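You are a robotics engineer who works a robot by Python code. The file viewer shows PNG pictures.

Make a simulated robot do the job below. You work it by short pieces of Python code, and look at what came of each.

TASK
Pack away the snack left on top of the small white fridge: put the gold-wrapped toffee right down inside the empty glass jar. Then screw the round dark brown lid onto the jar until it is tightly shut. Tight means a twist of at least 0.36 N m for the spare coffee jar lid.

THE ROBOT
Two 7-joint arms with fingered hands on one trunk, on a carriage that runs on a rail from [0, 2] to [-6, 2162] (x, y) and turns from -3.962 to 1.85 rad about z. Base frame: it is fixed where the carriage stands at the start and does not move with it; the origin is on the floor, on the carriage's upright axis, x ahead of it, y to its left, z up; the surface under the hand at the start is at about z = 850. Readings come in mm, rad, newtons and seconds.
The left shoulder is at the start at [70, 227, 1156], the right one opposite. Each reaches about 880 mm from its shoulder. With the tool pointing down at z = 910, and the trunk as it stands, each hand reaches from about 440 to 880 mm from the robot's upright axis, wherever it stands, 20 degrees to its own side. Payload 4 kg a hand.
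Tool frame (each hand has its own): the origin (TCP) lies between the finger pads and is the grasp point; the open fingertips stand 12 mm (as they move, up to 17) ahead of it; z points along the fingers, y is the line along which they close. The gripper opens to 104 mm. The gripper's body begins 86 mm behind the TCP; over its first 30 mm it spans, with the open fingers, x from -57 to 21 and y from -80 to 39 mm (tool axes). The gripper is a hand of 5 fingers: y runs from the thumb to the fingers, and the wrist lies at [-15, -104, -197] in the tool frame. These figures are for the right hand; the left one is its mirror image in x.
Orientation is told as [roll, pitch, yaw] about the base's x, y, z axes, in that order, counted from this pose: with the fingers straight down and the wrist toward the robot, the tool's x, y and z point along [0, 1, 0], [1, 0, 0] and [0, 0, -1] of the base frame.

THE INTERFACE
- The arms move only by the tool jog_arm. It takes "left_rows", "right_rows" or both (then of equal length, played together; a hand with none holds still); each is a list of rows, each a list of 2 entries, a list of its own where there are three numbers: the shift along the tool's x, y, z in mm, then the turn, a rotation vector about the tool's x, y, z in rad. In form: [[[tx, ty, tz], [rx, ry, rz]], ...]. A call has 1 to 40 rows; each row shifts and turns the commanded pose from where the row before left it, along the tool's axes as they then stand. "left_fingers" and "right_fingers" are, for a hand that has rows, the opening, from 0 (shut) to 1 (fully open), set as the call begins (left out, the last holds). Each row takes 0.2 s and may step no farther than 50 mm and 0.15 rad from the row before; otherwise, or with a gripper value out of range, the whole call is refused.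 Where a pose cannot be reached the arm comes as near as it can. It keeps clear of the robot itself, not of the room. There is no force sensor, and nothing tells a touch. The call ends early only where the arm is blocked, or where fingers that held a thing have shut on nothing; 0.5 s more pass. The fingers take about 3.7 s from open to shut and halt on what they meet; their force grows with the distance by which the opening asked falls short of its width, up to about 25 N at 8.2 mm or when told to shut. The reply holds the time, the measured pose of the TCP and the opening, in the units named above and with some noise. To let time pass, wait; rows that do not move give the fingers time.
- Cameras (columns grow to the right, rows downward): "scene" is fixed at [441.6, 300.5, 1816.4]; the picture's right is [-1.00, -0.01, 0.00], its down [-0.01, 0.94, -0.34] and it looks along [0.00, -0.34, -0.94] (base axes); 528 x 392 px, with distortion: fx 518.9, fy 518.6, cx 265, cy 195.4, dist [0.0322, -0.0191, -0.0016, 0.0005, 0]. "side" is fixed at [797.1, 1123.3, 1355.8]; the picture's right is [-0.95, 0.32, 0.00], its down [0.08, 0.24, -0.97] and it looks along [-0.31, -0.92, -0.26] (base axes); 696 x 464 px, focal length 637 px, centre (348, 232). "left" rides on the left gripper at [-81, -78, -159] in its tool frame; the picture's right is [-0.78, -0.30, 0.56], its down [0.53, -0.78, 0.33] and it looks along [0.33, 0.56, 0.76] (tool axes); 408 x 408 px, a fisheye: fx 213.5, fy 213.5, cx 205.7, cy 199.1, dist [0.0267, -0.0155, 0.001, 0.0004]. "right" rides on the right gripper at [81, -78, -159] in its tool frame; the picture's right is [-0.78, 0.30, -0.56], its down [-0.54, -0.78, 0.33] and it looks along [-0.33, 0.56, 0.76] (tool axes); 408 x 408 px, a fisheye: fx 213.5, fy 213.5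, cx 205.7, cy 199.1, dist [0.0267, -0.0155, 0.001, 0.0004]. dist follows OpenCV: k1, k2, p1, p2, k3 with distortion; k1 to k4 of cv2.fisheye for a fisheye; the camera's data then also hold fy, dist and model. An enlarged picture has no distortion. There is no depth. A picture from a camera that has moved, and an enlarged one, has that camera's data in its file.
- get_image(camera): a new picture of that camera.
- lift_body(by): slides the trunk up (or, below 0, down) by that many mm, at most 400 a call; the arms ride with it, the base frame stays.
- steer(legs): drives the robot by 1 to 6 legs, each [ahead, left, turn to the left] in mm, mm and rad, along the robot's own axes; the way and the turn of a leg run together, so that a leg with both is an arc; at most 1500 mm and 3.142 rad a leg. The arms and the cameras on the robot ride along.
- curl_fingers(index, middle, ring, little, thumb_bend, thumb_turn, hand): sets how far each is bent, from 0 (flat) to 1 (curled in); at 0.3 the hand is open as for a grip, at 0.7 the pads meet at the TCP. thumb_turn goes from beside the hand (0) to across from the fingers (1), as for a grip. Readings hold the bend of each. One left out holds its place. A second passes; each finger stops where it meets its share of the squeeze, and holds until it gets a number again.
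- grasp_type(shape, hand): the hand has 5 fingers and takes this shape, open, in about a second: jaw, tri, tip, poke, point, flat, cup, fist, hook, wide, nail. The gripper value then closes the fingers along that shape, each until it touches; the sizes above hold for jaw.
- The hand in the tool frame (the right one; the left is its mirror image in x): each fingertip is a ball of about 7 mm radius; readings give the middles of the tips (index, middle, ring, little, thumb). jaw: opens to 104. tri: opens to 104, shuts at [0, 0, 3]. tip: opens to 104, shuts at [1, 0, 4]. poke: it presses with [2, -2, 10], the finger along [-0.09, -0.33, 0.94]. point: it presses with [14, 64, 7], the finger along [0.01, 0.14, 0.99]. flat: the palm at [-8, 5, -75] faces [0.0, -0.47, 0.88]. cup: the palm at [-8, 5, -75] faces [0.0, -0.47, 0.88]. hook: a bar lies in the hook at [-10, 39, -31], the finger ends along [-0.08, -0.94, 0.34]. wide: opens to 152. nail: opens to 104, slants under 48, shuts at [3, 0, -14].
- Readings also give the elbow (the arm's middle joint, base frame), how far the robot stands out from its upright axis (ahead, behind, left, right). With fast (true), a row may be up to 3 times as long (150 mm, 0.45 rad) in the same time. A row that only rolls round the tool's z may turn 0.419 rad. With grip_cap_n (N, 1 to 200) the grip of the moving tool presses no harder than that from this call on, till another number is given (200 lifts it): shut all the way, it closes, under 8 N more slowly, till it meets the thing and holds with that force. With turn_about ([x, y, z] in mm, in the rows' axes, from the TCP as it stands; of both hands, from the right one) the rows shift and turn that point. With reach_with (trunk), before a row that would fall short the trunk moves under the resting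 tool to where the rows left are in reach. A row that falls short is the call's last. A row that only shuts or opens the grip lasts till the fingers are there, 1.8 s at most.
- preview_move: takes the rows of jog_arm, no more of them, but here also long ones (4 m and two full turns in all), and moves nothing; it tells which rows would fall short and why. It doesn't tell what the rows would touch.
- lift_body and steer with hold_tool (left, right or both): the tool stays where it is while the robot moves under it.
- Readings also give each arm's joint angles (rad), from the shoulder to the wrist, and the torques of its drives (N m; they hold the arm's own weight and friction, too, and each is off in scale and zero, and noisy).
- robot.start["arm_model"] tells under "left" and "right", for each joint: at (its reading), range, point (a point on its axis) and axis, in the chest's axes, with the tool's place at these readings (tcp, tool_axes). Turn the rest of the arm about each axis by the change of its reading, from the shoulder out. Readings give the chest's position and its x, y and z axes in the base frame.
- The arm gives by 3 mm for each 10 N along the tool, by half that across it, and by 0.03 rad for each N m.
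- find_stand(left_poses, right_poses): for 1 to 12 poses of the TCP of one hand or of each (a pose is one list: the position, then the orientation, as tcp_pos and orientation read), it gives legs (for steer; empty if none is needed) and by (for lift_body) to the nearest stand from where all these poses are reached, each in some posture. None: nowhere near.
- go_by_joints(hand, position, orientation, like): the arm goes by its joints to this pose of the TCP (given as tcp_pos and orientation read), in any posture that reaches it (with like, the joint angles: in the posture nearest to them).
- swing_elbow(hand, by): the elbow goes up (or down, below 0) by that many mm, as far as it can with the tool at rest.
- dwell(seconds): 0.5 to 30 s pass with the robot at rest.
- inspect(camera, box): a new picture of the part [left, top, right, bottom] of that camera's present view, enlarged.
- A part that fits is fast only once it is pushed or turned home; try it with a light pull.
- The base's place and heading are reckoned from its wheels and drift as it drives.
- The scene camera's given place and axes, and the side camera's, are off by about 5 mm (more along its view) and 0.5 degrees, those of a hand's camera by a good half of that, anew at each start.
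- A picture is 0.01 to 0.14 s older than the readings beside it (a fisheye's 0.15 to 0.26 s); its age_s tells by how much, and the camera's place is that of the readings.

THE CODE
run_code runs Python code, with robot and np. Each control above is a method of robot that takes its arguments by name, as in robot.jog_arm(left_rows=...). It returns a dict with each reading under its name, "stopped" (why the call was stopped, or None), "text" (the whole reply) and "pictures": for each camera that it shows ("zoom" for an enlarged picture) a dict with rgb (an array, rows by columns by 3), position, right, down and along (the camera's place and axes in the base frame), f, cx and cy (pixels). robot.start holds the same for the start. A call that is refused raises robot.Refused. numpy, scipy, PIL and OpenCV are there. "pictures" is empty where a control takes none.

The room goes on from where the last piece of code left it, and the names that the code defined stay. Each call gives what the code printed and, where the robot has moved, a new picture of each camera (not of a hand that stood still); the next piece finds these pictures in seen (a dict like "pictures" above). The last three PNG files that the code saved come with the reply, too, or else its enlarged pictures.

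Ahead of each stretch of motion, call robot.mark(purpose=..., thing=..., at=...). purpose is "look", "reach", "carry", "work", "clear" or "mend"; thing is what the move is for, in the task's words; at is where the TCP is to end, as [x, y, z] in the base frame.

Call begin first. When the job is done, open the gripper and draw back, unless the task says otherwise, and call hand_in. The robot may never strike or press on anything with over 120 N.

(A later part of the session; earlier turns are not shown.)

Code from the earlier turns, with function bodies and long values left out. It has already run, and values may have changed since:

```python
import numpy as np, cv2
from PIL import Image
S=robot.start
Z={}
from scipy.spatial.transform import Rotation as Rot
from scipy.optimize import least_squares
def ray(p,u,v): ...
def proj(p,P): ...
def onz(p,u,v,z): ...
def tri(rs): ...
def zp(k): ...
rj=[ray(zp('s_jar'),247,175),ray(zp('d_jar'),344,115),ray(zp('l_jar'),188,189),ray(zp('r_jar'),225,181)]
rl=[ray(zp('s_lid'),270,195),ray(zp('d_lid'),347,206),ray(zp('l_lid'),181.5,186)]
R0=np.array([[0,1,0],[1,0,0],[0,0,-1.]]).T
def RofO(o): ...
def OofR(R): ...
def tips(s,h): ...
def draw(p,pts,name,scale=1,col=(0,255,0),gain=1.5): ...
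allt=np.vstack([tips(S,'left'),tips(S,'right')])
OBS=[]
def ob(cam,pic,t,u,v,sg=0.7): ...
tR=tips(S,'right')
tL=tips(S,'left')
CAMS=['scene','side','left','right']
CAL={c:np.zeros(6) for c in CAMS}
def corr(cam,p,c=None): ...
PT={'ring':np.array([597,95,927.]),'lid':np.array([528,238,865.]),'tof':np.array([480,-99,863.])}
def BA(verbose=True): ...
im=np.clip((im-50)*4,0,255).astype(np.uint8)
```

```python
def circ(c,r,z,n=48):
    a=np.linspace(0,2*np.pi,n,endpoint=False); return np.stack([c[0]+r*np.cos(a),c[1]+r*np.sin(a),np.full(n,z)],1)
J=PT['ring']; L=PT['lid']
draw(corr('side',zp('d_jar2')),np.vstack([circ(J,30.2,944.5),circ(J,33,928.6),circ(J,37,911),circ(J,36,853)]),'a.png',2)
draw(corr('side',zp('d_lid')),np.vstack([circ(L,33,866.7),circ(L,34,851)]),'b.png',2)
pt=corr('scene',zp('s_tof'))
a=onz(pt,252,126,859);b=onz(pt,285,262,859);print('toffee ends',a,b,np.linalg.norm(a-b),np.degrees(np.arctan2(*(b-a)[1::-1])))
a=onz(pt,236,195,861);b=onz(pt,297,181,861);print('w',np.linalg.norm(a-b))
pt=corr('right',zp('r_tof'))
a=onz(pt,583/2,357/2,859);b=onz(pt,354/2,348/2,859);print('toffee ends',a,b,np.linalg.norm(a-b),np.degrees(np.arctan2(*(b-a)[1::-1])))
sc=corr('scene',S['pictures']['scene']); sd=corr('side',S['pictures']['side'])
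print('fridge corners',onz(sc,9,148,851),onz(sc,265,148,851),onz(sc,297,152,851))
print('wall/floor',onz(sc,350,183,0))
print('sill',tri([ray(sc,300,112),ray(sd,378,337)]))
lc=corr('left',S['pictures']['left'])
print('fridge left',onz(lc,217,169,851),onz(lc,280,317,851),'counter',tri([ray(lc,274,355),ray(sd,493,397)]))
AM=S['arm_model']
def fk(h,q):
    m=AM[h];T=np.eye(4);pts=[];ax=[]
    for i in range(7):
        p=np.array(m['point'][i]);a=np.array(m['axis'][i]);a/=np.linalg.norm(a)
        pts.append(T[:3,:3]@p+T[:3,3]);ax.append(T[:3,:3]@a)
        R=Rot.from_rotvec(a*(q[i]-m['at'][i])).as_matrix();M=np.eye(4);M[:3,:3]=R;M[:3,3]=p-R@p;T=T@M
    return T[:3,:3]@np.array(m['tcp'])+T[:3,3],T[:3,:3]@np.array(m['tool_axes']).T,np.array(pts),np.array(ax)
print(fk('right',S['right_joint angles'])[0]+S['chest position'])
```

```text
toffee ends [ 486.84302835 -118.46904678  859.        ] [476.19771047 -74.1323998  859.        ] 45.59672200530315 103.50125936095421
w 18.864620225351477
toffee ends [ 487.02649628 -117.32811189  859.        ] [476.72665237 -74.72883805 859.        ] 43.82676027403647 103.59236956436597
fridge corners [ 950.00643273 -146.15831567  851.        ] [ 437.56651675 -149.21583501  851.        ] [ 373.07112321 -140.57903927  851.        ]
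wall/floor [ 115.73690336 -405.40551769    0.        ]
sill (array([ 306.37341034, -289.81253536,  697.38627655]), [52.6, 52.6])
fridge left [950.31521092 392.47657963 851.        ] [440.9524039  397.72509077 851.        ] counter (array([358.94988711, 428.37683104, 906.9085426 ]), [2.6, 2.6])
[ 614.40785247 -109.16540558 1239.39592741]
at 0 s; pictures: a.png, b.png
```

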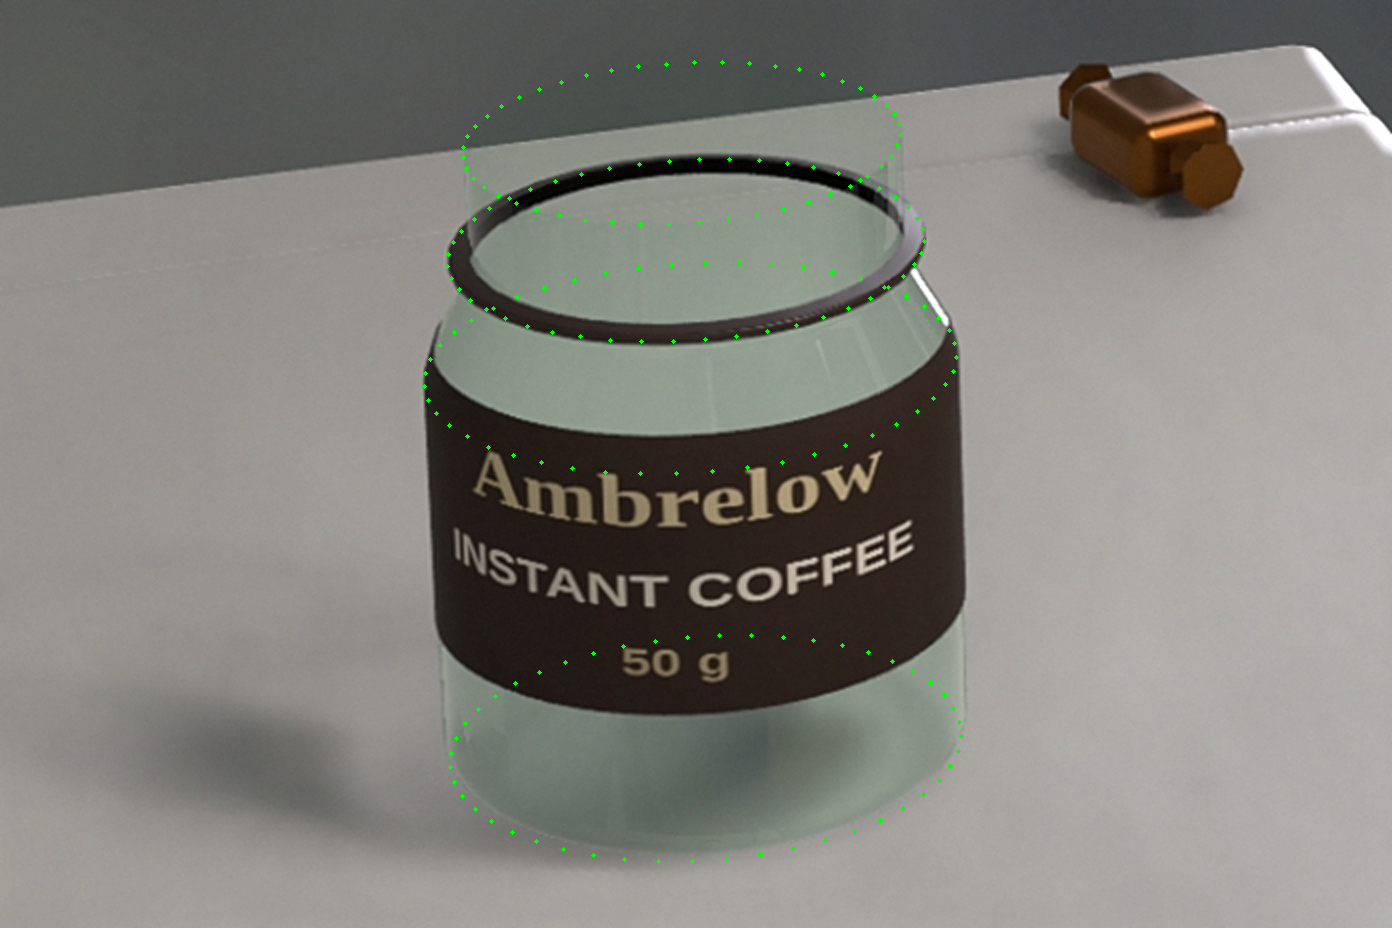

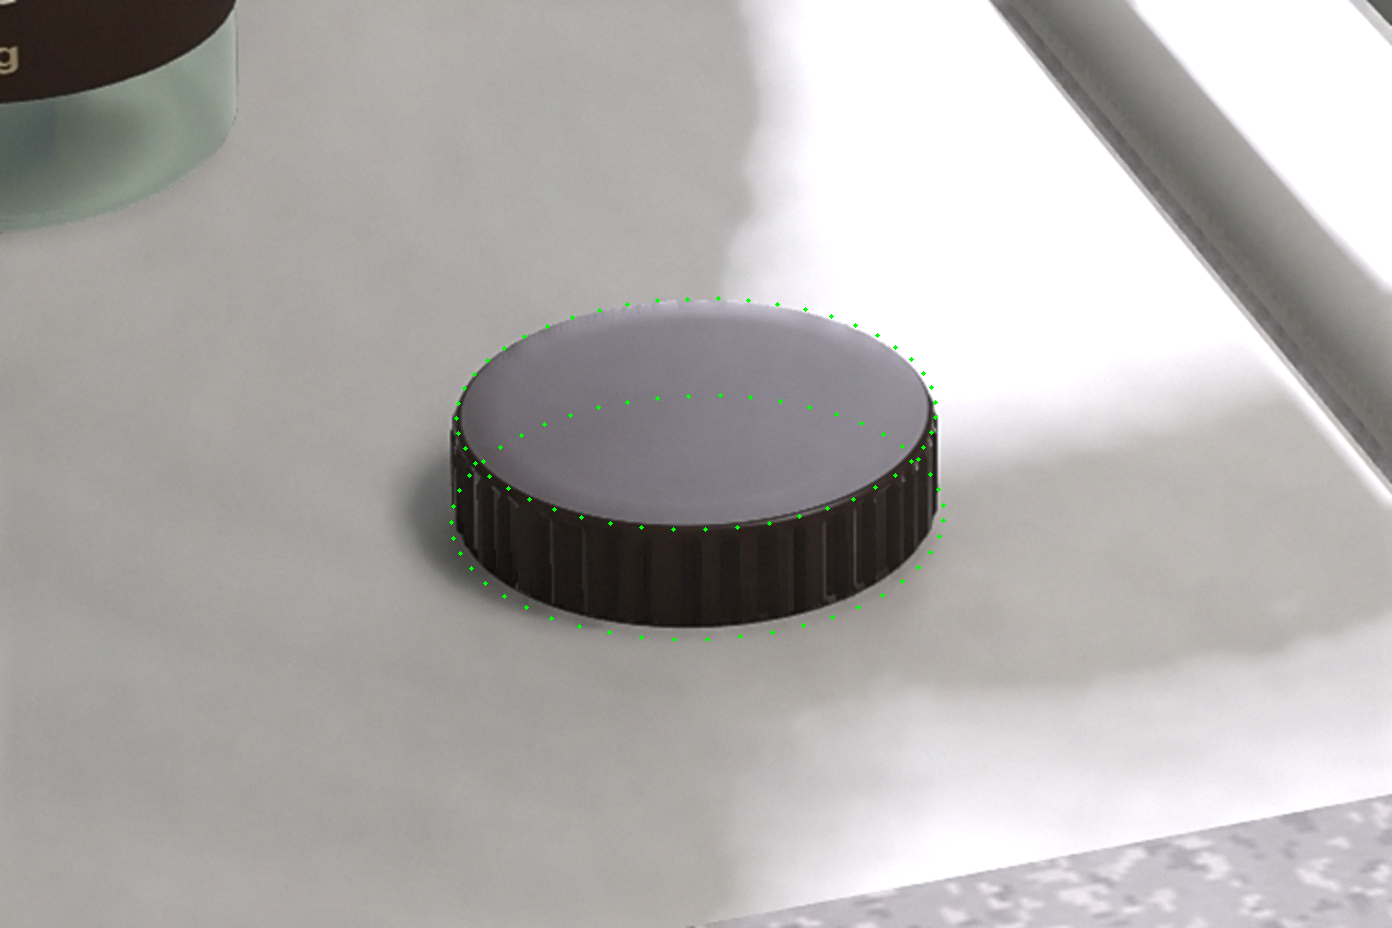

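```python
def ik(h,P,R,chest,q0,head=0.0,w=0.02,elb=None):
    rg=np.array(AM[h]['range']);C=Rot.from_euler('z',head).as_matrix()
    Pc=C.T@(np.array(P)-chest);Rc=C.T@R
    def f(q):
        p,r,pts,_=fk(h,q)
        return np.concatenate([(p-Pc)/100,Rot.from_matrix(r@Rc.T).as_rotvec()*3,w*(q-q0)])
    s=least_squares(f,np.clip(q0,rg[:,0]+1e-3,rg[:,1]-1e-3),bounds=(rg[:,0],rg[:,1]),max_nfev=40)
    p,r,pts,_=fk(h,s.x)
    return s.x,np.linalg.norm(s.fun[:6])*100,pts@C.T+chest,np.minimum(s.x-rg[:,0],rg[:,1]-s.x).min()
def Rside(psi,t):
    psi,t=np.radians([psi,t]);z=np.array([np.cos(psi)*np.cos(t),np.sin(psi)*np.cos(t),-np.sin(t)]);y=np.array([np.sin(psi),-np.cos(psi),0]);return np.stack([np.cross(y,z),y,z],1)
def Rdown(yaw): return RofO([0,0,np.radians(yaw)])
for cy,cz in [(3,1156),(110,1156),(110,1230)]:
    ch=np.array([0,cy,cz]);print('chest',ch)
    q=np.array(S['right_joint angles'])
    for n,P,R in [('mid',[530,-100,1050],Rdown(7)),('tof',[481.6,-96,863],Rdown(13.5)),('jar',[597,95,950],Rdown(30)),('h60',[597,95,900],Rside(60,15)),('h75',[597,95,900],Rside(75,15)),('h90',[597,95,900],Rside(90,15))]:
        q,e,pts,m=ik('right',P,R,ch,q);print(n,q.round(2),round(e,1),'elb',pts[3].round(),'wr',pts[5].round(),'m',round(m,2))
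    q=np.array(S['left_joint angles'])
    for n,P,R in [('mid',[535,270,1050],Rdown(0)),('lid',[530,240,863],Rdown(0))]+[(y,[597,95,940],Rdown(y)) for y in [0,30,60,90,30,-30,-60,-90,-120,-150,-180,-210]]:
        q,e,pts,m=ik('left',P,R,ch,q);print(n,q.round(2),round(e,1),'elb',pts[3].round(),'wr',pts[5].round(),'m',round(m,2))
```

```text
chest [   0    3 1156]
mid [ 1.17  0.49 -0.78  2.03  0.82 -1.93  0.91] 0.0 elb [ 358. -369. 1049.] wr [ 428. -128. 1247.] m 0.08
tof [ 0.76  0.66 -0.98  2.19  0.52 -1.54  0.92] 0.0 elb [ 269. -418.  961.] wr [ 384. -135. 1060.] m 0.33
jar [ 1.14  0.09 -1.02  1.5   0.68 -1.47  0.59] 0.0 elb [ 383. -236. 1024.] wr [ 514.   30. 1147.] m 0.49
h60 [ 0.06 -0.4  -0.27  1.76 -0.02 -0.59  1.06] 0.0 elb [108. -84. 847.] wr [409. -21. 937.] m 0.0
h75 [ 0.22 -0.14 -0.34  1.72  0.43 -0.67  0.95] 0.0 elb [ 161. -169.  832.] wr [446. -66. 937.] m 0.26
h90 [ 0.36 -0.   -0.36  1.59  0.91 -0.76  0.67] 0.0 elb [ 207. -213.  844.] wr [492. -99. 937.] m 0.4
mid [ 1.15  0.98 -0.74  2.05  1.05 -1.68  0.8 ] 0.0 elb [ 259.  503. 1087.] wr [ 431.  285. 1247.] m 0.33
lid [ 0.77  0.97 -0.92  2.08  0.66 -1.34  0.95] 0.0 elb [ 222.  499. 1017.] wr [ 426.  255. 1060.] m 0.43
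0 [ 1.09  0.49 -1.01  1.81  0.63 -1.64  1.  ] 0.0 elb [ 348.  373. 1023.] wr [ 493.  110. 1137.] m 0.37
30 [ 1.1   0.33 -1.03  1.71  0.45 -1.97  1.41] 0.0 elb [ 367.  323. 1018.] wr [ 499.   56. 1137.] m 0.04
60 [ 1.46  0.28 -1.48  1.5   0.93 -2.01  2.12] 0.0 elb [ 400.  304. 1123.] wr [ 532.   12. 1137.] m 0.0
90 [ 1.63  0.15 -1.73  1.22  1.35 -2.01  2.57] 0.0 elb [ 409.  258. 1174.] wr [ 582.   -9. 1137.] m 0.0
30 [ 1.73  0.42 -1.83  1.71  1.06 -1.53  1.87] 0.0 elb [ 385.  348. 1202.] wr [ 499.   56. 1137.] m 0.48
-30 [ 1.69  0.68 -1.79  1.77  1.22 -0.89  0.72] 0.0 elb [ 344.  428. 1185.] wr [ 514.  160. 1137.] m 0.74
-60 [ 1.54  0.7  -1.59  1.6   1.66 -0.9  -0.19] 0.0 elb [ 343.  431. 1148.] wr [ 558.  193. 1137.] m 0.92
-90 [ 1.45  0.59 -1.43  1.34  1.96 -1.2  -0.92] 0.0 elb [ 362.  400. 1124.] wr [ 612.  199. 1137.] m 0.81
-120 [ 1.45  0.41 -1.39  1.03  2.05 -1.57 -1.47] 0.0 elb [ 388.  344. 1123.] wr [ 662.  178. 1137.] m 0.44
-150 [ 1.5   0.2  -1.44  0.72  2.02 -1.9  -2.  ] 0.0 elb [ 407.  275. 1134.] wr [ 695.  134. 1137.] m 0.11
-180 [ 1.64 -0.   -1.99  0.51  2.28 -2.01 -2.62] 0.2 elb [ 410.  208. 1173.] wr [ 701.   80. 1137.] m 0.0
-210 [ 1.7  -0.01 -2.03  0.71  2.09 -2.01 -3.  ] 7.8 elb [ 408.  206. 1190.] wr [ 672.   31. 1138.] m 0.0
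chest [   0  110 1156]
mid [ 1.05  0.75 -0.59  2.08  0.95 -1.83  0.72] 0.0 elb [ 300. -340. 1044.] wr [ 428. -128. 1247.] m 0.18
tof [ 0.55  0.94 -0.71  2.22  0.68 -1.35  0.72] 0.0 elb [ 193. -381.  984.] wr [ 384. -135. 1060.] m 0.29
jar [ 1.05  0.33 -0.89  1.69  0.76 -1.5   0.47] 0.0 elb [ 359. -211. 1003.] wr [ 514.   30. 1147.] m 0.51
h60 [ 0.06 -0.21 -0.13  1.91  0.29 -0.7   0.94] 0.0 elb [109. -43. 825.] wr [409. -21. 937.] m 0.2
h75 [ 0.18  0.01 -0.16  1.82  0.73 -0.78  0.77] 0.0 elb [ 149. -116.  825.] wr [446. -66. 937.] m 0.41
h90 [ 0.3   0.1  -0.14  1.65  1.12 -0.94  0.5 ] 0.0 elb [ 190. -145.  839.] wr [492. -99. 937.] m 0.5
mid [ 1.23  0.69 -0.85  2.06  0.92 -1.85  1.  ] 0.0 elb [ 332.  539. 1078.] wr [ 431.  285. 1247.] m 0.16
lid [ 0.9   0.69 -1.08  2.05  0.53 -1.54  1.12] 0.0 elb [290. 538. 993.] wr [ 426.  255. 1060.] m 0.46
0 [ 1.16  0.22 -1.11  1.64  0.56 -1.68  1.11] 0.0 elb [ 382.  391. 1030.] wr [ 493.  110. 1137.] m 0.33
30 [ 1.17  0.06 -1.11  1.49  0.41 -1.98  1.5 ] 0.0 elb [ 387.  337. 1031.] wr [ 499.   56. 1137.] m 0.03
60 [ 1.48 -0.02 -1.5   1.22  0.94 -2.01  2.16] 0.0 elb [ 408.  308. 1128.] wr [ 532.   12. 1137.] m 0.0
90 [ 1.62 -0.19 -1.75  0.85  1.39 -2.01  2.54] 0.0 elb [ 400.  253. 1170.] wr [ 582.   -9. 1137.] m 0.0
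30 [ 1.73  0.12 -1.83  1.49  1.13 -1.56  1.93] 0.0 elb [ 407.  355. 1204.] wr [ 499.   56. 1137.] m 0.45
-30 [ 1.7   0.4  -1.8   1.65  1.18 -0.93  0.91] 0.0 elb [ 388.  450. 1194.] wr [ 514.  160. 1137.] m 0.76
-60 [ 1.57  0.44 -1.62  1.51  1.56 -0.87  0.02] 0.0 elb [ 386.  463. 1154.] wr [ 558.  193. 1137.] m 0.85
-90 [ 1.45  0.35 -1.43  1.25  1.87 -1.14 -0.77] 0.0 elb [ 394.  434. 1121.] wr [ 612.  199. 1137.] m 0.75
-120 [ 1.45  0.16 -1.37  0.89  2.   -1.51 -1.38] 0.0 elb [ 407.  371. 1120.] wr [ 662.  178. 1137.] m 0.49
-150 [ 1.51 -0.14 -1.41  0.36  1.97 -1.9  -2.03] 0.1 elb [ 404.  269. 1140.] wr [ 695.  134. 1137.] m 0.11
-180 [ 1.63 -0.33 -2.56  0.2   2.86 -2.01 -2.65] 17.1 elb [ 388.  214. 1159.] wr [ 683.   88. 1140.] m 0.0
-210 [ 1.68 -0.3  -2.19  0.42  2.28 -2.01 -3.  ] 24.3 elb [ 389.  218. 1178.] wr [ 654.   41. 1141.] m 0.0
chest [   0  110 1230]
mid [ 0.91  0.84 -0.69  2.12  0.86 -1.63  0.76] 0.0 elb [ 266. -359. 1096.] wr [ 428. -128. 1247.] m 0.37
tof [ 0.47  0.94 -0.84  2.12  0.53 -1.16  0.77] 0.0 elb [ 179. -381. 1048.] wr [ 384. -135. 1060.] m 0.39
jar [ 0.95  0.36 -0.97  1.66  0.69 -1.34  0.48] 0.0 elb [ 339. -221. 1050.] wr [ 514.   30. 1147.] m 0.67
h60 [ 0.01 -0.14 -0.15  1.73  0.44 -0.48  0.83] 0.0 elb [ 94. -63. 894.] wr [409. -21. 937.] m 0.26
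h75 [ 0.14  0.1  -0.25  1.64  0.92 -0.55  0.62] 0.0 elb [ 137. -144.  897.] wr [446. -66. 937.] m 0.5
h90 [ 0.27  0.15 -0.22  1.48  1.31 -0.78  0.27] 0.0 elb [ 179. -161.  911.] wr [492. -99. 937.] m 0.55
mid [ 1.07  0.73 -0.91  2.1   0.78 -1.71  1.02] 0.0 elb [ 308.  550. 1115.] wr [ 431.  285. 1247.] m 0.29
lid [ 0.77  0.68 -1.13  1.96  0.39 -1.39  1.13] 0.0 elb [ 269.  534. 1037.] wr [ 426.  255. 1060.] m 0.56
0 [ 1.02  0.22 -1.14  1.61  0.43 -1.57  1.11] 0.0 elb [ 361.  393. 1062.] wr [ 493.  110. 1137.] m 0.44
30 [ 1.02  0.06 -1.12  1.45  0.28 -1.87  1.5 ] 0.0 elb [ 365.  336. 1059.] wr [ 499.   56. 1137.] m 0.13
60 [ 1.23 -0.05 -1.35  1.18  0.61 -2.01  2.07] 0.0 elb [ 391.  300. 1121.] wr [ 532.   12. 1137.] m 0.0
90 [ 1.4  -0.2  -1.58  0.8   1.07 -2.01  2.51] 0.0 elb [ 394.  248. 1173.] wr [ 582.   -9. 1137.] m 0.0
30 [ 1.49  0.12 -1.74  1.45  0.9  -1.59  1.92] 0.0 elb [ 408.  357. 1199.] wr [ 499.   56. 1137.] m 0.41
-30 [ 1.53  0.39 -1.79  1.61  0.99 -0.89  0.95] 0.0 elb [ 391.  447. 1212.] wr [ 514.  160. 1137.] m 0.78
-60 [ 1.42  0.43 -1.63  1.47  1.44 -0.79  0.01] 0.0 elb [ 384.  459. 1183.] wr [ 558.  193. 1137.] m 0.83
-90 [ 1.32  0.34 -1.43  1.21  1.8  -1.07 -0.84] 0.0 elb [ 388.  429. 1152.] wr [ 612.  199. 1137.] m 0.74
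-120 [ 1.33  0.14 -1.37  0.83  1.93 -1.45 -1.47] 0.0 elb [ 401.  363. 1154.] wr [ 662.  178. 1137.] m 0.54
-150 [ 1.41 -0.24 -1.42  0.15  1.88 -1.84 -2.19] 1.4 elb [ 392.  236. 1182.] wr [ 693.  135. 1138.] m 0.11
-180 [ 1.43 -0.32 -1.55  0.12  1.78 -1.98 -2.65] 21.3 elb [ 383.  209. 1186.] wr [ 678.   90. 1144.] m 0.02
-210 [ 1.46 -0.3  -1.78  0.34  1.77 -2.01 -3.  ] 25.8 elb [ 386.  215. 1191.] wr [ 652.   41. 1144.] m 0.0
at 0 s; pictures: none, as the robot has not moved
```

```python
from scipy.spatial.transform import Slerp
CMD={'left':(np.array(S['left_tcp_pos'],float),RofO([0,0,0.0])),'right':(np.array(S['right_tcp_pos'],float),RofO([0,0,0.0]))}
def rows_of(P,R,poses):
    rows=[]
    for P2,R2 in poses:
        rows.append([(R.T@(np.array(P2)-P)).tolist(),Rot.from_matrix(R.T@R2).as_rotvec().tolist()]);P,R=np.array(P2,float),R2
    return rows
r=robot.preview_move(left_rows=rows_of(*CMD['left'],[([481.6,-96,930],Rdown(13.5)),([481.6,-96,863],Rdown(13.5)),([490,-80,960],Rdown(13.5)),([597,95,980],Rdown(0)),([597,95,940],Rdown(0))]))
print({k:v for k,v in r.items() if k!='pictures'})
r=robot.preview_move(right_rows=rows_of(*CMD['right'],[([580,0,930],Rside(80,15)),([597,95,900],Rside(80,15))]))
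print({k:v for k,v in r.items() if k!='pictures'})
ch=np.array([0,3,1156.])
def track(h,q,P,R,poses,n=8,ch=ch,show=True):
    for P2,R2 in poses:
        sl=Slerp([0,1],Rot.from_matrix([R,R2]))
        for s in np.linspace(0,1,n+1)[1:]:
            Ps=P+(np.array(P2)-P)*s
            q,e,pts,m=ik(h,Ps,sl(s).as_matrix(),ch,q)
            if show or s==1: print(Ps.round(),q.round(2),round(e,1),'elb',pts[3].round(),'wr',pts[5].round(),'m',round(m,2))
        P,R=np.array(P2,float),R2
    return q
track('left',np.array(S['left_joint angles']),*CMD['left'],[([481.6,-96,900],Rdown(13.5)),([597,95,980],Rdown(0))],5)
track('right',np.array(S['right_joint angles']),*CMD['right'],[([580,0,930],Rside(80,15)),([597,95,900],Rside(80,15))],6)
g=robot.get_image(camera='side');print(g.keys(),g['text'])
```

```text
{'stopped': None, 'text': 'every row is in reach\nleft fingertips at the last pose, as now bent (base frame): [[654.0, 89.0, 937.0], [655.0, 106.0, 936.0], [656.0, 123.0, 940.0], [653.0, 138.0, 959.0], [537.0, 95.0, 938.0]]', 'every row is in reach': '', 'left fingertips at the last pose, as now bent (base frame)': [[654.0, 89.0, 937.0], [655.0, 106.0, 936.0], [656.0, 123.0, 940.0], [653.0, 138.0, 959.0], [537.0, 95.0, 938.0]]}
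{'stopped': None, 'text': 'every row is in reach\nright fingertips at the last pose, as now bent (base frame): [[654.0, 89.0, 905.0], [654.0, 85.0, 888.0], [653.0, 77.0, 873.0], [647.0, 56.0, 863.0], [538.0, 107.0, 900.0]]', 'every row is in reach': '', 'right fingertips at the last pose, as now bent (base frame)': [[654.0, 89.0, 905.0], [654.0, 85.0, 888.0], [653.0, 77.0, 873.0], [647.0, 56.0, 863.0], [538.0, 107.0, 900.0]]}
[ 531.  229. 1176.] [ 1.49  0.74 -0.73  1.9   1.12 -2.01  0.87] 0.0 elb [ 330.  448. 1150.] wr [ 426.  239. 1374.] m 0.0
[ 518.  148. 1107.] [ 1.41  0.61 -0.88  2.04  1.01 -2.01  1.15] 0.0 elb [ 356.  411. 1122.] wr [ 413.  153. 1304.] m 0.0
[ 506.   67. 1038.] [ 1.35  0.43 -1.07  2.05  0.86 -2.01  1.39] 0.0 elb [ 380.  355. 1096.] wr [ 401.   67. 1235.] m 0.0
[494. -15. 969.] [ 1.27  0.22 -1.24  1.95  0.69 -2.    1.57] 0.0 elb [ 393.  284. 1062.] wr [ 388.  -20. 1166.] m 0.01
[482. -96. 900.] [ 1.19 -0.   -1.39  1.74  0.55 -1.95  1.69] 0.0 elb [ 386.  208. 1032.] wr [ 377. -106. 1097.] m 0.06
[505. -58. 916.] [ 1.22  0.12 -1.35  1.8   0.59 -1.9   1.6 ] 0.0 elb [ 390.  250. 1042.] wr [ 399.  -63. 1113.] m 0.11
[528. -20. 932.] [ 1.24  0.24 -1.3   1.84  0.64 -1.83  1.49] 0.0 elb [ 389.  290. 1053.] wr [ 422.  -19. 1129.] m 0.18
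[551.  19. 948.] [ 1.27  0.35 -1.26  1.86  0.69 -1.76  1.37] 0.0 elb [ 382.  327. 1064.] wr [ 445.   24. 1145.] m 0.25
[574.  57. 964.] [ 1.29  0.45 -1.21  1.85  0.74 -1.68  1.24] 0.0 elb [ 373.  360. 1075.] wr [ 469.   67. 1161.] m 0.33
[597.  95. 980.] [ 1.3   0.54 -1.17  1.81  0.81 -1.6   1.09] 0.0 elb [ 362.  388. 1085.] wr [ 493.  110. 1177.] m 0.41
[ 610.  -92. 1188.] [ 1.44  0.33 -0.64  1.6   0.86 -1.92  0.89] 0.0 elb [ 394. -322. 1129.] wr [ 501. -146. 1376.] m 0.09
[ 604.  -73. 1136.] [ 1.21  0.37 -0.55  1.77  0.84 -1.77  1.03] 0.0 elb [ 377. -334. 1059.] wr [ 490. -164. 1306.] m 0.23
[ 598.  -55. 1085.] [ 0.96  0.38 -0.47  1.9   0.79 -1.58  1.12] 0.0 elb [ 342. -339.  988.] wr [ 478. -177. 1229.] m 0.43
[ 592.  -37. 1033.] [ 0.7   0.36 -0.41  1.97  0.73 -1.33  1.16] 0.0 elb [ 292. -335.  923.] wr [ 466. -184. 1146.] m 0.54
[586. -18. 982.] [ 0.46  0.31 -0.37  1.97  0.69 -1.04  1.14] 0.0 elb [ 231. -320.  873.] wr [ 455. -183. 1058.] m 0.54
[580.   0. 930.] [ 0.27  0.26 -0.37  1.88  0.77 -0.71  1.05] 0.0 elb [ 177. -302.  843.] wr [ 443. -173.  967.] m 0.63
[583.  16. 925.] [ 0.28  0.22 -0.39  1.85  0.73 -0.7   1.05] 0.0 elb [ 180. -289.  841.] wr [ 446. -158.  962.] m 0.62
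[586.  32. 920.] [ 0.29  0.18 -0.41  1.82  0.69 -0.69  1.05] 0.0 elb [ 182. -275.  839.] wr [ 449. -142.  957.] m 0.58
[588.  48. 915.] [ 0.29  0.14 -0.42  1.79  0.66 -0.67  1.05] 0.0 elb [ 185. -262.  838.] wr [ 452. -126.  952.] m 0.54
[591.  63. 910.] [ 0.3   0.1  -0.44  1.76  0.62 -0.66  1.05] 0.0 elb [ 187. -249.  837.] wr [ 455. -110.  947.] m 0.51
[594.  79. 905.] [ 0.31  0.07 -0.46  1.72  0.59 -0.64  1.05] 0.0 elb [ 190. -236.  837.] wr [458. -94. 942.] m 0.47
[597.  95. 900.] [ 0.31  0.03 -0.47  1.68  0.56 -0.62  1.04] 0.0 elb [ 192. -223.  838.] wr [460. -78. 937.] m 0.43
dict_keys(['stopped', 'text', 'taken', 'pictures']) taken
at 0 s; pictures: scene, side
```

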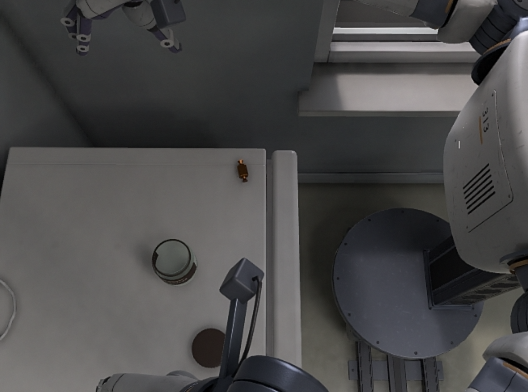

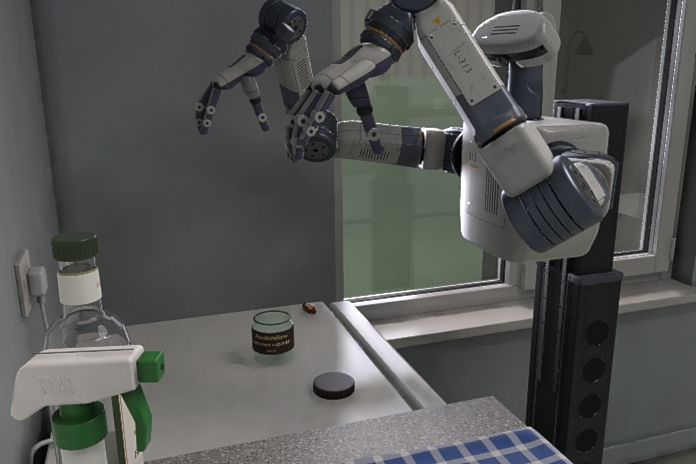

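```python
from math import comb
def bez(C,s):
    n=len(C)-1;return sum(comb(n,i)*s**i*(1-s)**(n-i)*np.array(C[i],float) for i in range(n+1))
def plan(h,ctrl,R2=None,n=None,vmax=40,wmax=0.13):
    P,R=CMD[h];R2=R if R2 is None else R2
    C=[P]+list(ctrl);ss=np.linspace(0,1,201);pp=np.array([bez(C,s) for s in ss])
    al=np.concatenate([[0],np.cumsum(np.linalg.norm(np.diff(pp,axis=0),axis=1))])+ss*1e-6
    ang=np.linalg.norm(Rot.from_matrix(R.T@R2).as_rotvec())
    if n is None: n=max(2,int(np.ceil(1.5*max(al[-1]/vmax,ang/wmax))))
    sl=Slerp([0,1],Rot.from_matrix([R,R2]));out=[]
    for t in np.linspace(0,1,n+1)[1:]:
        u=min(1,3*t*t-2*t**3);out.append((bez(C,np.interp(u*al[-1],al,ss)),sl(u).as_matrix()))
    return out
LAST=S;HIST=[]
def rep(r,hs):
    global LAST
    LAST=r;HIST.append({k:v for k,v in r.items() if k!='pictures'})
    print('t',r.get('t'),'stopped',r['stopped'],'chest',r.get('chest position'))
    for h in hs:
        print(h,'cmd',CMD[h][0].round(1),OofR(CMD[h][1]).round(3))
        for k in ['tcp_pos','orientation','finger_gap','bend','fingertips','joint angles','joint torques','elbow']: print('  ',k,r.get(h+'_'+k))
def run(left=None,right=None,quiet=False,**kw):
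    a=dict(kw);hs=[]
    for h,ps in (('left',left),('right',right)):
        if ps is not None: a[h+'_rows']=rows_of(*CMD[h],ps);hs.append(h)
    r=robot.jog_arm(**a)
    for h,ps in (('left',left),('right',right)):
        if ps is not None: CMD[h]=(np.array(ps[-1][0],float),ps[-1][1])
    rep(r,[] if quiet else hs)
    if r['stopped']: print(r['text'])
    return r
robot.mark(purpose='reach',thing='gold-wrapped toffee',at=[481.6,-96,864])
r=robot.grasp_type(shape='tip',hand='left');rep(r,['left'])
r=run(left=plan('left',[[520,130,1060],[482,-96,1000],[481.6,-96,905]],Rdown(13.5)),left_fingers=0.40)
print(r['text'])
```

```text
t 0.9 stopped None chest [-0.6, 3.2, 1156.3]
left cmd [ 543.   310.4 1245.3] [0. 0. 0.]
   tcp_pos [542.9, 310.5, 1245.4]
   orientation [0.001, -0.002, 0.001]
   finger_gap 103.2
   bend [0.31, 0.9, 0.92, 0.92, 0.3, 0.97]
   fingertips [[-0.6, 57.8, 2.4], [9.4, -3.7, -42.0], [24.9, -8.5, -49.9], [36.9, -8.8, -57.0], [-0.4, -59.0, 2.0]]
   joint angles [1.623, 0.819, -0.672, 1.655, 1.176, -2.011, 0.565]
   joint torques [10.72, -1.56, 3.76, -0.42, -0.47, 0.41, 0.06]
   elbow [308.9, 465.4, 1181.1]
t 5.6 stopped None chest [-0.4, 2.5, 1154.6]
left cmd [481.6 -96.  905. ] [0.    0.    0.236]
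   tcp_pos [481.4, -96.5, 903.9]
   orientation [0.003, 0.003, 0.234]
   finger_gap 40.8
   bend [0.54, 0.93, 0.95, 0.96, 0.55, 1.0]
   fingertips [[0.5, 26.8, 3.8], [9.2, -3.5, -47.4], [25.2, -7.0, -55.0], [36.7, -7.7, -62.0], [-0.1, -29.6, 2.6]]
   joint angles [1.517, 0.01, -1.681, 1.74, 0.908, -1.726, 1.953]
   joint torques [11.03, -1.1, 5.28, 0.07, -1.04, -0.17, 0.11]
   elbow [409.3, 209.2, 1134.4]
t: 5.6
left_tcp_pos: [481.4, -96.5, 903.9]
left_orientation: [0.003, 0.003, 0.234]
left_finger_gap: 40.8
left_shape: tip
left_bend: [0.54, 0.93, 0.95, 0.96, 0.55, 1.0]
left_fingertips: [[0.5, 26.8, 3.8], [9.2, -3.5, -47.4], [25.2, -7.0, -55.0], [36.7, -7.7, -62.0], [-0.1, -29.6, 2.6]]
left_joint angles: [1.517, 0.01, -1.681, 1.74, 0.908, -1.726, 1.953]
left_joint torques: [11.03, -1.1, 5.28, 0.07, -1.04, -0.17, 0.11]
left_elbow: [409.3, 209.2, 1134.4]
right_tcp_pos: [615.9, -110.1, 1239.5]
right_orientation: [-0.001, 0.002, -0.002]
right_finger_gap: 103.9
right_shape: jaw
right_bend: [0.3, 0.3, 0.3, 0.3, 0.3, 0.97]
right_fingertips: [[6.2, 58.1, 2.4], [-11.6, 59.5, 3.7], [-27.9, 59.2, 0.2], [-42.6, 56.4, -19.1], [-0.3, -59.3, 1.5]]
right_joint angles: [1.651, 0.283, -0.738, 1.393, 0.848, -2.011, 0.705]
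right_joint torques: [18.09, 1.06, 3.97, 1.61, -0.39, 0.8, -0.02]
right_elbow: [398.6, -304.6, 1197.3]
left joints allow a turn about the tool's z of: [4.363, -1.396]
trunk travel left (down, up): [-651.0, 289.0]
robot x, y, heading: [-0.2, 1.2, 0.004]
stands out: [691.0, 228.0, 2381.0, 386.0]
chest position: [-0.4, 2.5, 1154.6]
chest axes: [[1.0, 0.0, -0.0001], [0.0, 1.0, 0.0], [0.0001, 0.0, 1.0]]
at 6 s; pictures: scene, left, side
```

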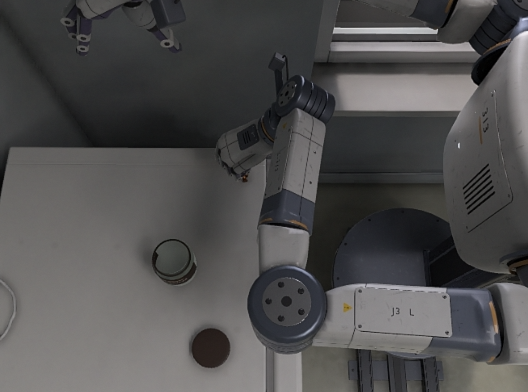

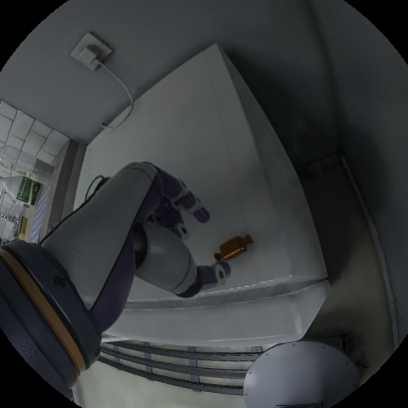

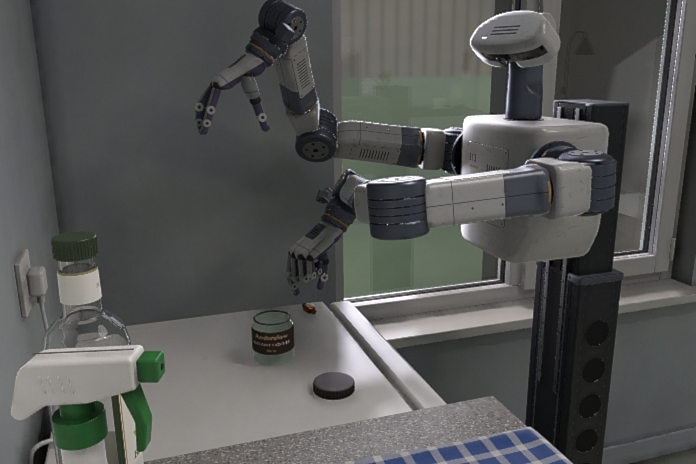

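```python
Z['l1']=robot.inspect(camera='left',box=[180,200,270,290])
Z['d1']=robot.inspect(camera='side',box=[275,255,345,325])
Z['s_lid2']=robot.inspect(camera='scene',box=[177,315,243,381])
tL=tips(LAST,'left')
draw(corr('left',zp('l1')),np.vstack([tL[[0,4]],PT['tof']]),'a.png',3,gain=2)
draw(corr('side',zp('d1')),np.vstack([tL[[0,4]],PT['tof']]),'b.png',2,gain=2)
draw(corr('scene',zp('s_lid2')),circ(PT['lid'],33,PT['lid'][2]),'c.png',2,gain=2)
```

```text
at 6 s; pictures: a.png, b.png, c.png
```

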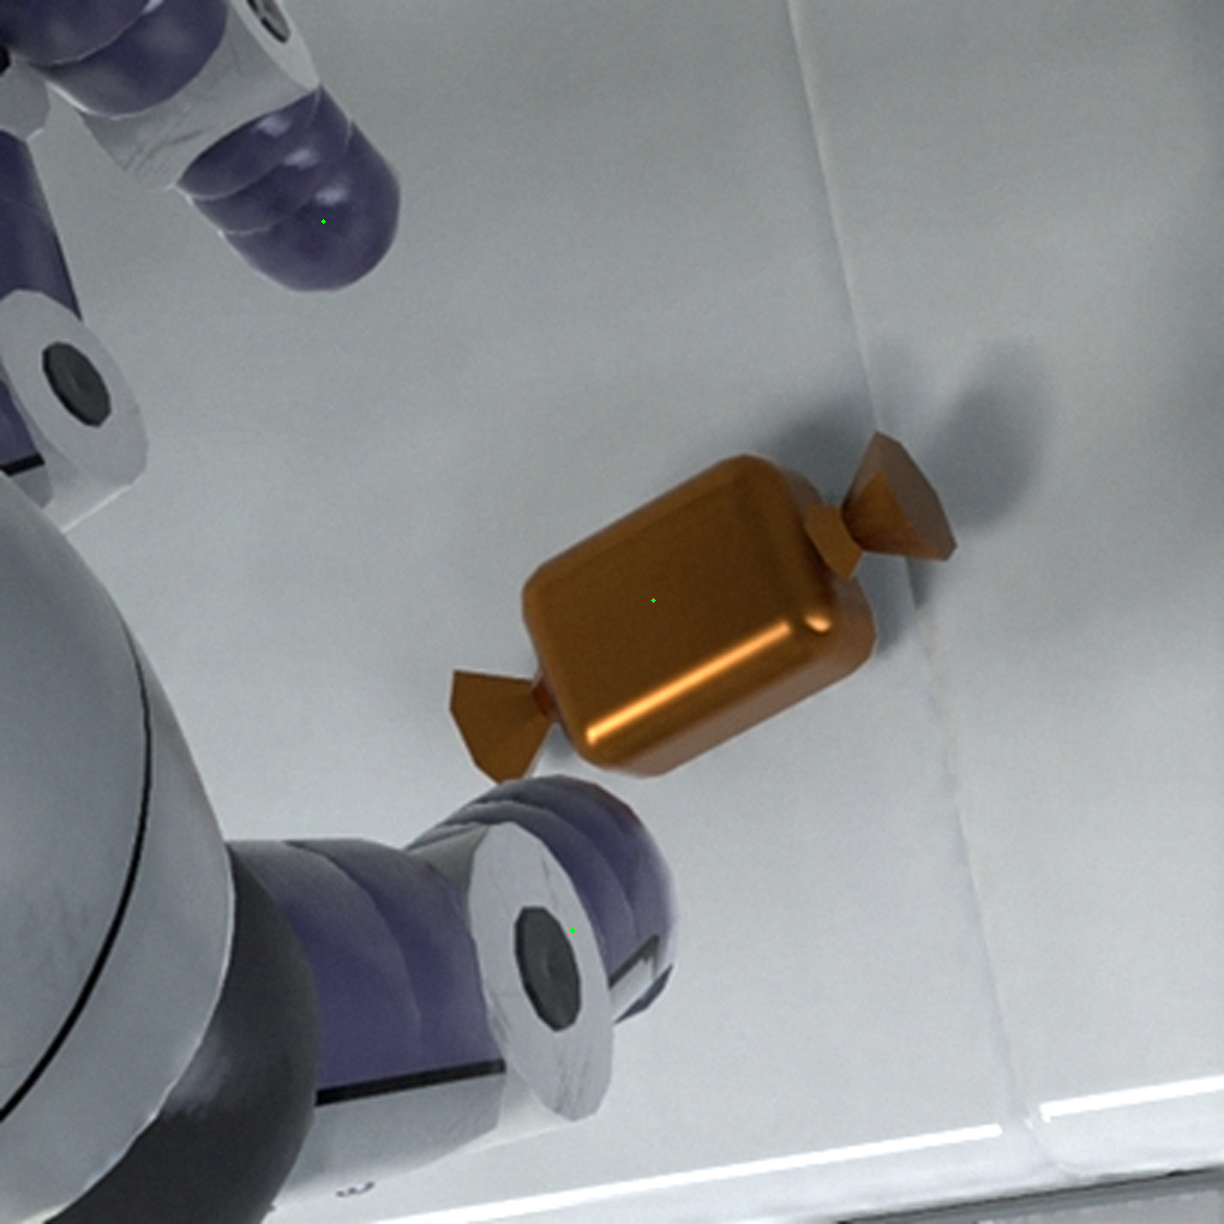

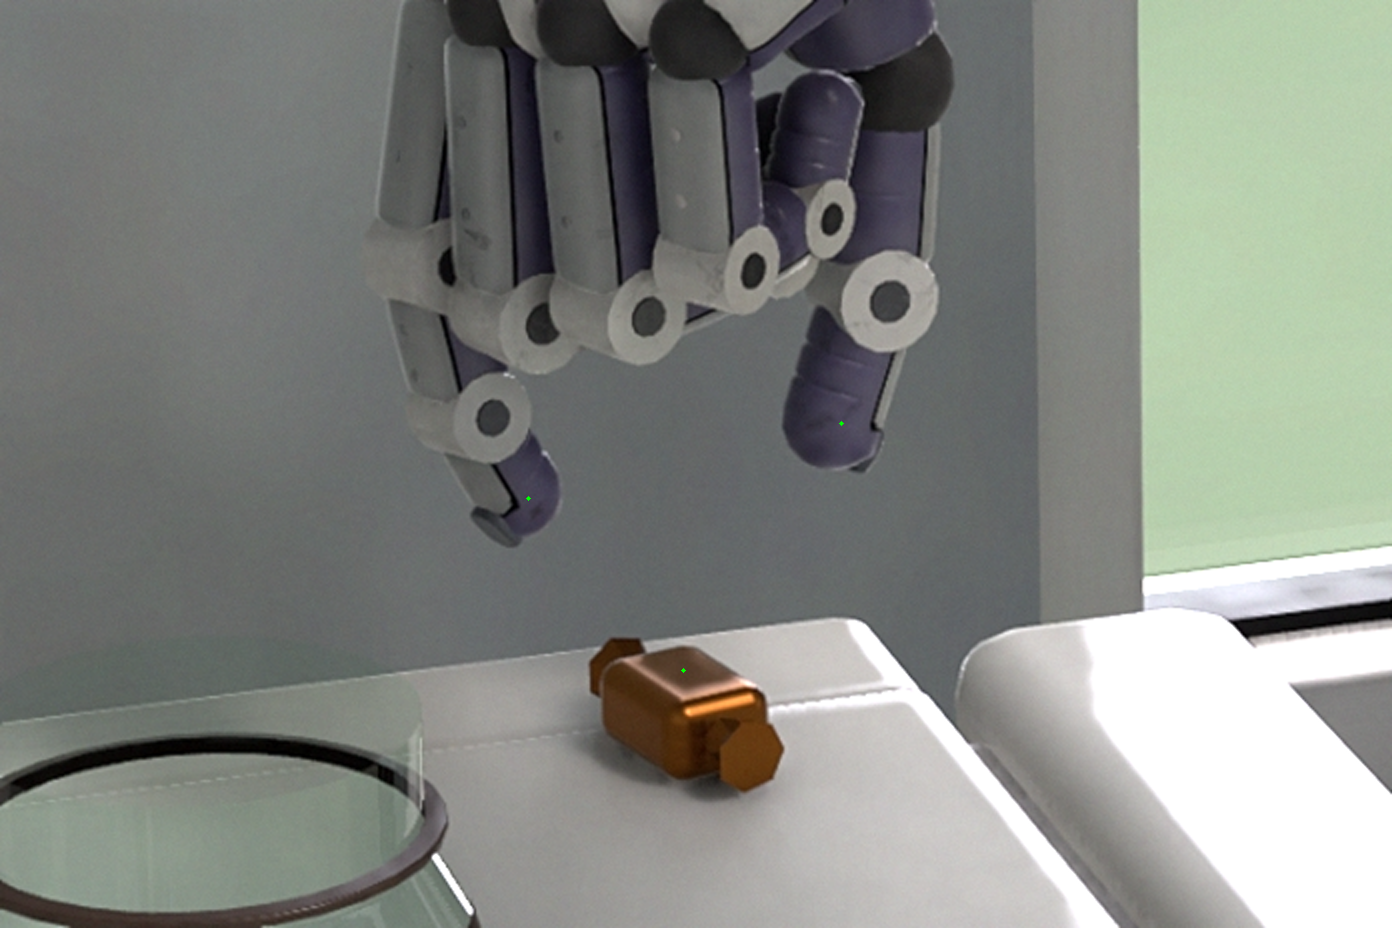

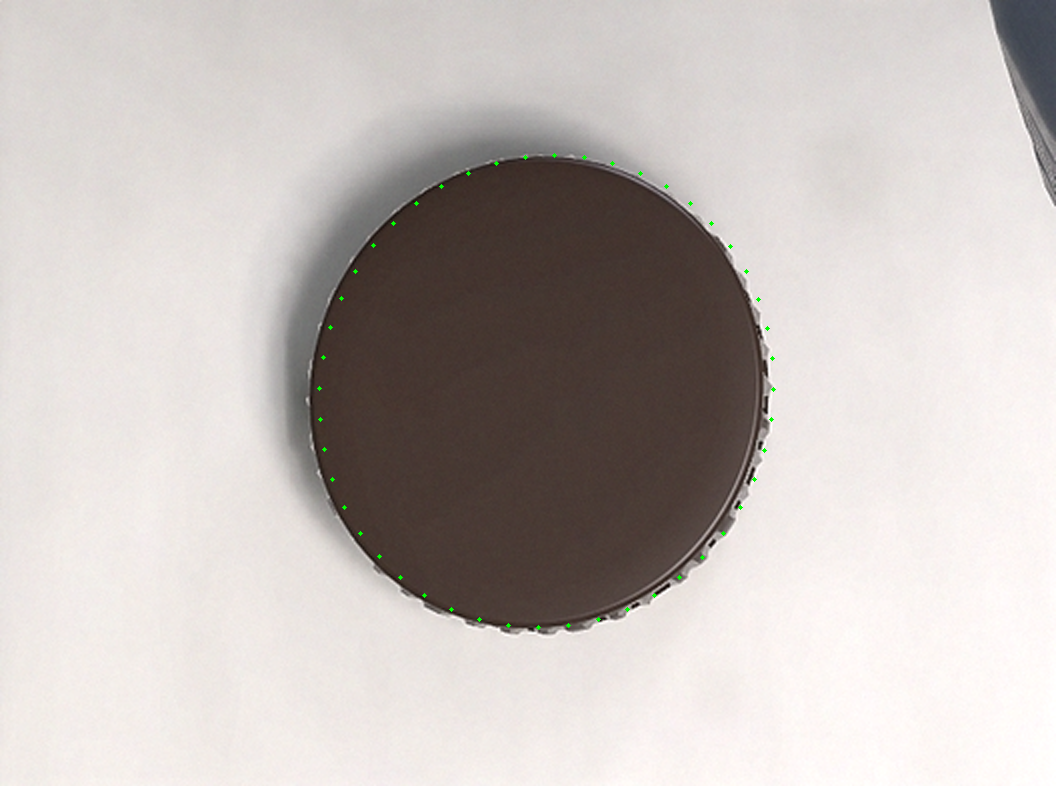

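```python
OBS[:]=[o for o in OBS if not(o[0]=='scene' and isinstance(o[2],str) and o[2]=='lid')]
ob('scene',zp('s_lid2'),'lid',536/2,392/2)
ob('left',zp('l1'),'tof',666/3,598/3,0.8);ob('left',zp('l1'),tL[0],318/3,208/3,0.8)
ob('side',zp('d1'),tL[0],521/2,494/2,0.8);ob('side',zp('d1'),tL[4],830/2,423/2,0.8)
BA(False)
T=PT['tof']
tgt=np.array([T[0]+0.8,T[1],864.3])
r=run(left=plan('left',[tgt],n=5),left_fingers=0.33)
r=run(left=[CMD['left']],left_fingers=0.0,grip_cap_n=8)
Z['d2']=robot.inspect(camera='side',box=[275,265,345,335])
Z['l2']=robot.inspect(camera='left',box=[165,195,255,285])
```

```text
scene [-0.4  1.1 10.6 -4.5  9.   2.5]
side [-0.3 -0.2 -3.   2.1 -6.8  3.4]
left [-0.8 -1.7  5.4 -1.1 -2.4  0.8]
right [ 0.8  3.8  0.2 -3.   1.7 -1. ]
lid [529.7 240.3 866.4] [1.  1.4 1.4]
ring [596.8  95.1 927.9] [0.7 1.1 1.1]
tof [480.7 -96.3 865.2] [0.6 0.8 0.8]
t 7.0 stopped None chest [-0.3, 2.1, 1154.3]
left cmd [481.5 -96.3 864.3] [0.    0.    0.236]
   tcp_pos [479.5, -96.2, 864.3]
   orientation [0.003, 0.003, 0.234]
   finger_gap 35.5
   bend [0.57, 0.93, 0.95, 0.96, 0.57, 1.0]
   fingertips [[0.1, 23.9, 3.9], [9.2, -3.5, -47.4], [25.2, -7.0, -55.0], [37.3, -8.3, -62.5], [-0.3, -25.2, 3.8]]
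   joint angles [1.47, 0.0, -1.751, 1.714, 0.855, -1.672, 1.984]
   joint torques [10.92, -2.26, 5.18, -0.15, -0.92, -0.33, 0.16]
   elbow [410.9, 208.5, 1115.4]
t 8.7 stopped None chest [-0.6, 2.0, 1154.4]
left cmd [481.5 -96.3 864.3] [0.    0.    0.236]
   tcp_pos [479.1, -96.3, 864.3]
   orientation [0.003, 0.003, 0.234]
   finger_gap 16.8
   bend [0.64, 0.96, 0.98, 0.99, 0.64, 1.0]
   fingertips [[-0.4, 15.0, 3.8], [9.0, -2.1, -52.2], [24.7, -7.0, -59.5], [36.0, -7.5, -65.6], [-0.1, -14.6, 3.3]]
   joint angles [1.468, 0.0, -1.751, 1.714, 0.855, -1.672, 1.984]
   joint torques [11.52, -1.35, 5.41, 0.18, -0.89, -0.29, 0.09]
   elbow [410.9, 208.5, 1115.4]
at 9 s; pictures: scene, left, side, 029_zoom.png, 030_zoom.png
```

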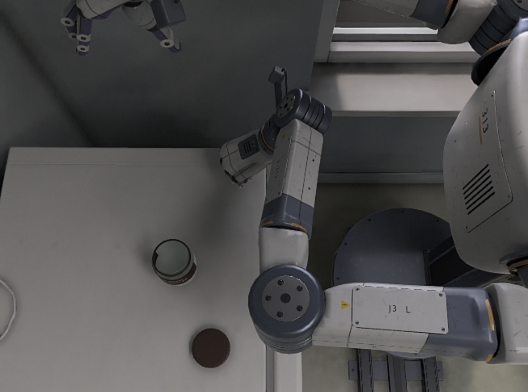

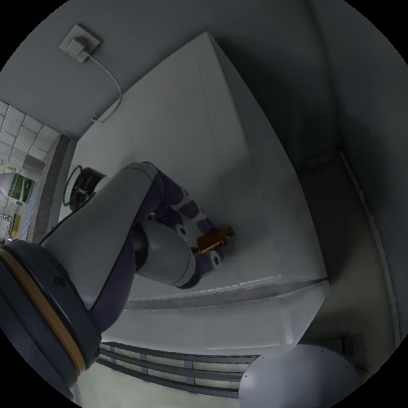

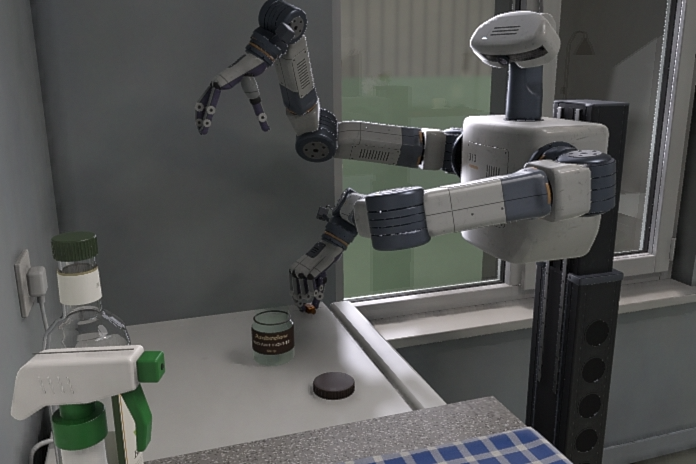

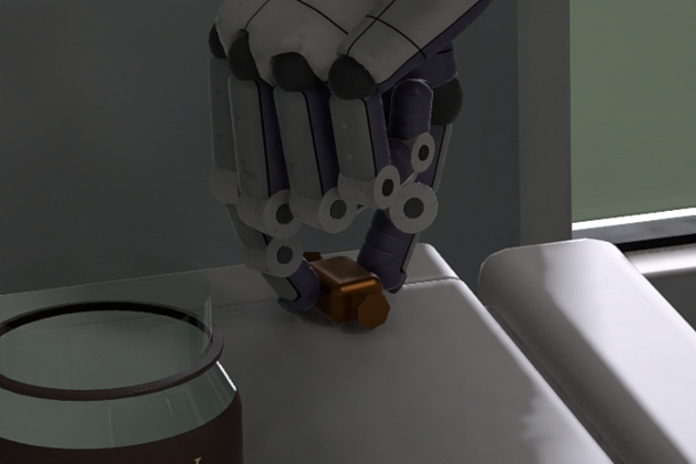

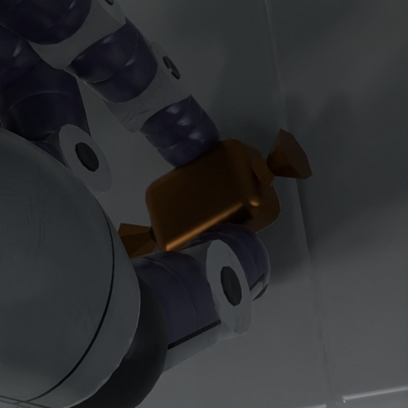

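```python
J=PT['ring']
robot.mark(purpose='carry',thing='gold-wrapped toffee',at=[float(J[0]),float(J[1]),944])
r=run(left=plan('left',[[481,-96,990],[560,35,1025],[J[0],J[1],975]],n=14))
Z['d3']=robot.inspect(camera='side',box=[232,255,316,339])
Z['l3']=robot.inspect(camera='left',box=[160,180,290,310])
tL=tips(LAST,'left')
draw(corr('left',zp('l3')),np.vstack([tL[[0,4]],circ(J,30.2,J[2]+15.9),circ(J,33,J[2])]),'a.png',3,gain=2)
draw(corr('side',zp('d3')),np.vstack([tL[[0,4]],circ(J,30.2,J[2]+15.9)]),'b.png',2,gain=2)
```

```text
t 12.0 stopped None chest [-0.4, 1.5, 1154.2]
left cmd [596.8  95.1 975. ] [0.    0.    0.236]
   tcp_pos [596.0, 95.5, 974.4]
   orientation [0.002, -0.004, 0.232]
   finger_gap 16.8
   bend [0.64, 1.0, 1.0, 1.0, 0.64, 1.0]
   fingertips [[-0.1, 15.3, 3.7], [9.1, -2.1, -59.5], [24.4, -3.7, -65.9], [36.8, -5.5, -70.1], [0.1, -15.2, 2.5]]
   joint angles [1.616, 0.538, -1.581, 1.791, 0.963, -1.524, 1.501]
   joint torques [12.23, -0.81, 5.86, -0.91, -1.04, -0.08, 0.1]
   elbow [370.4, 384.4, 1170.8]
at 12 s; pictures: scene, left, side, a.png, b.png
```

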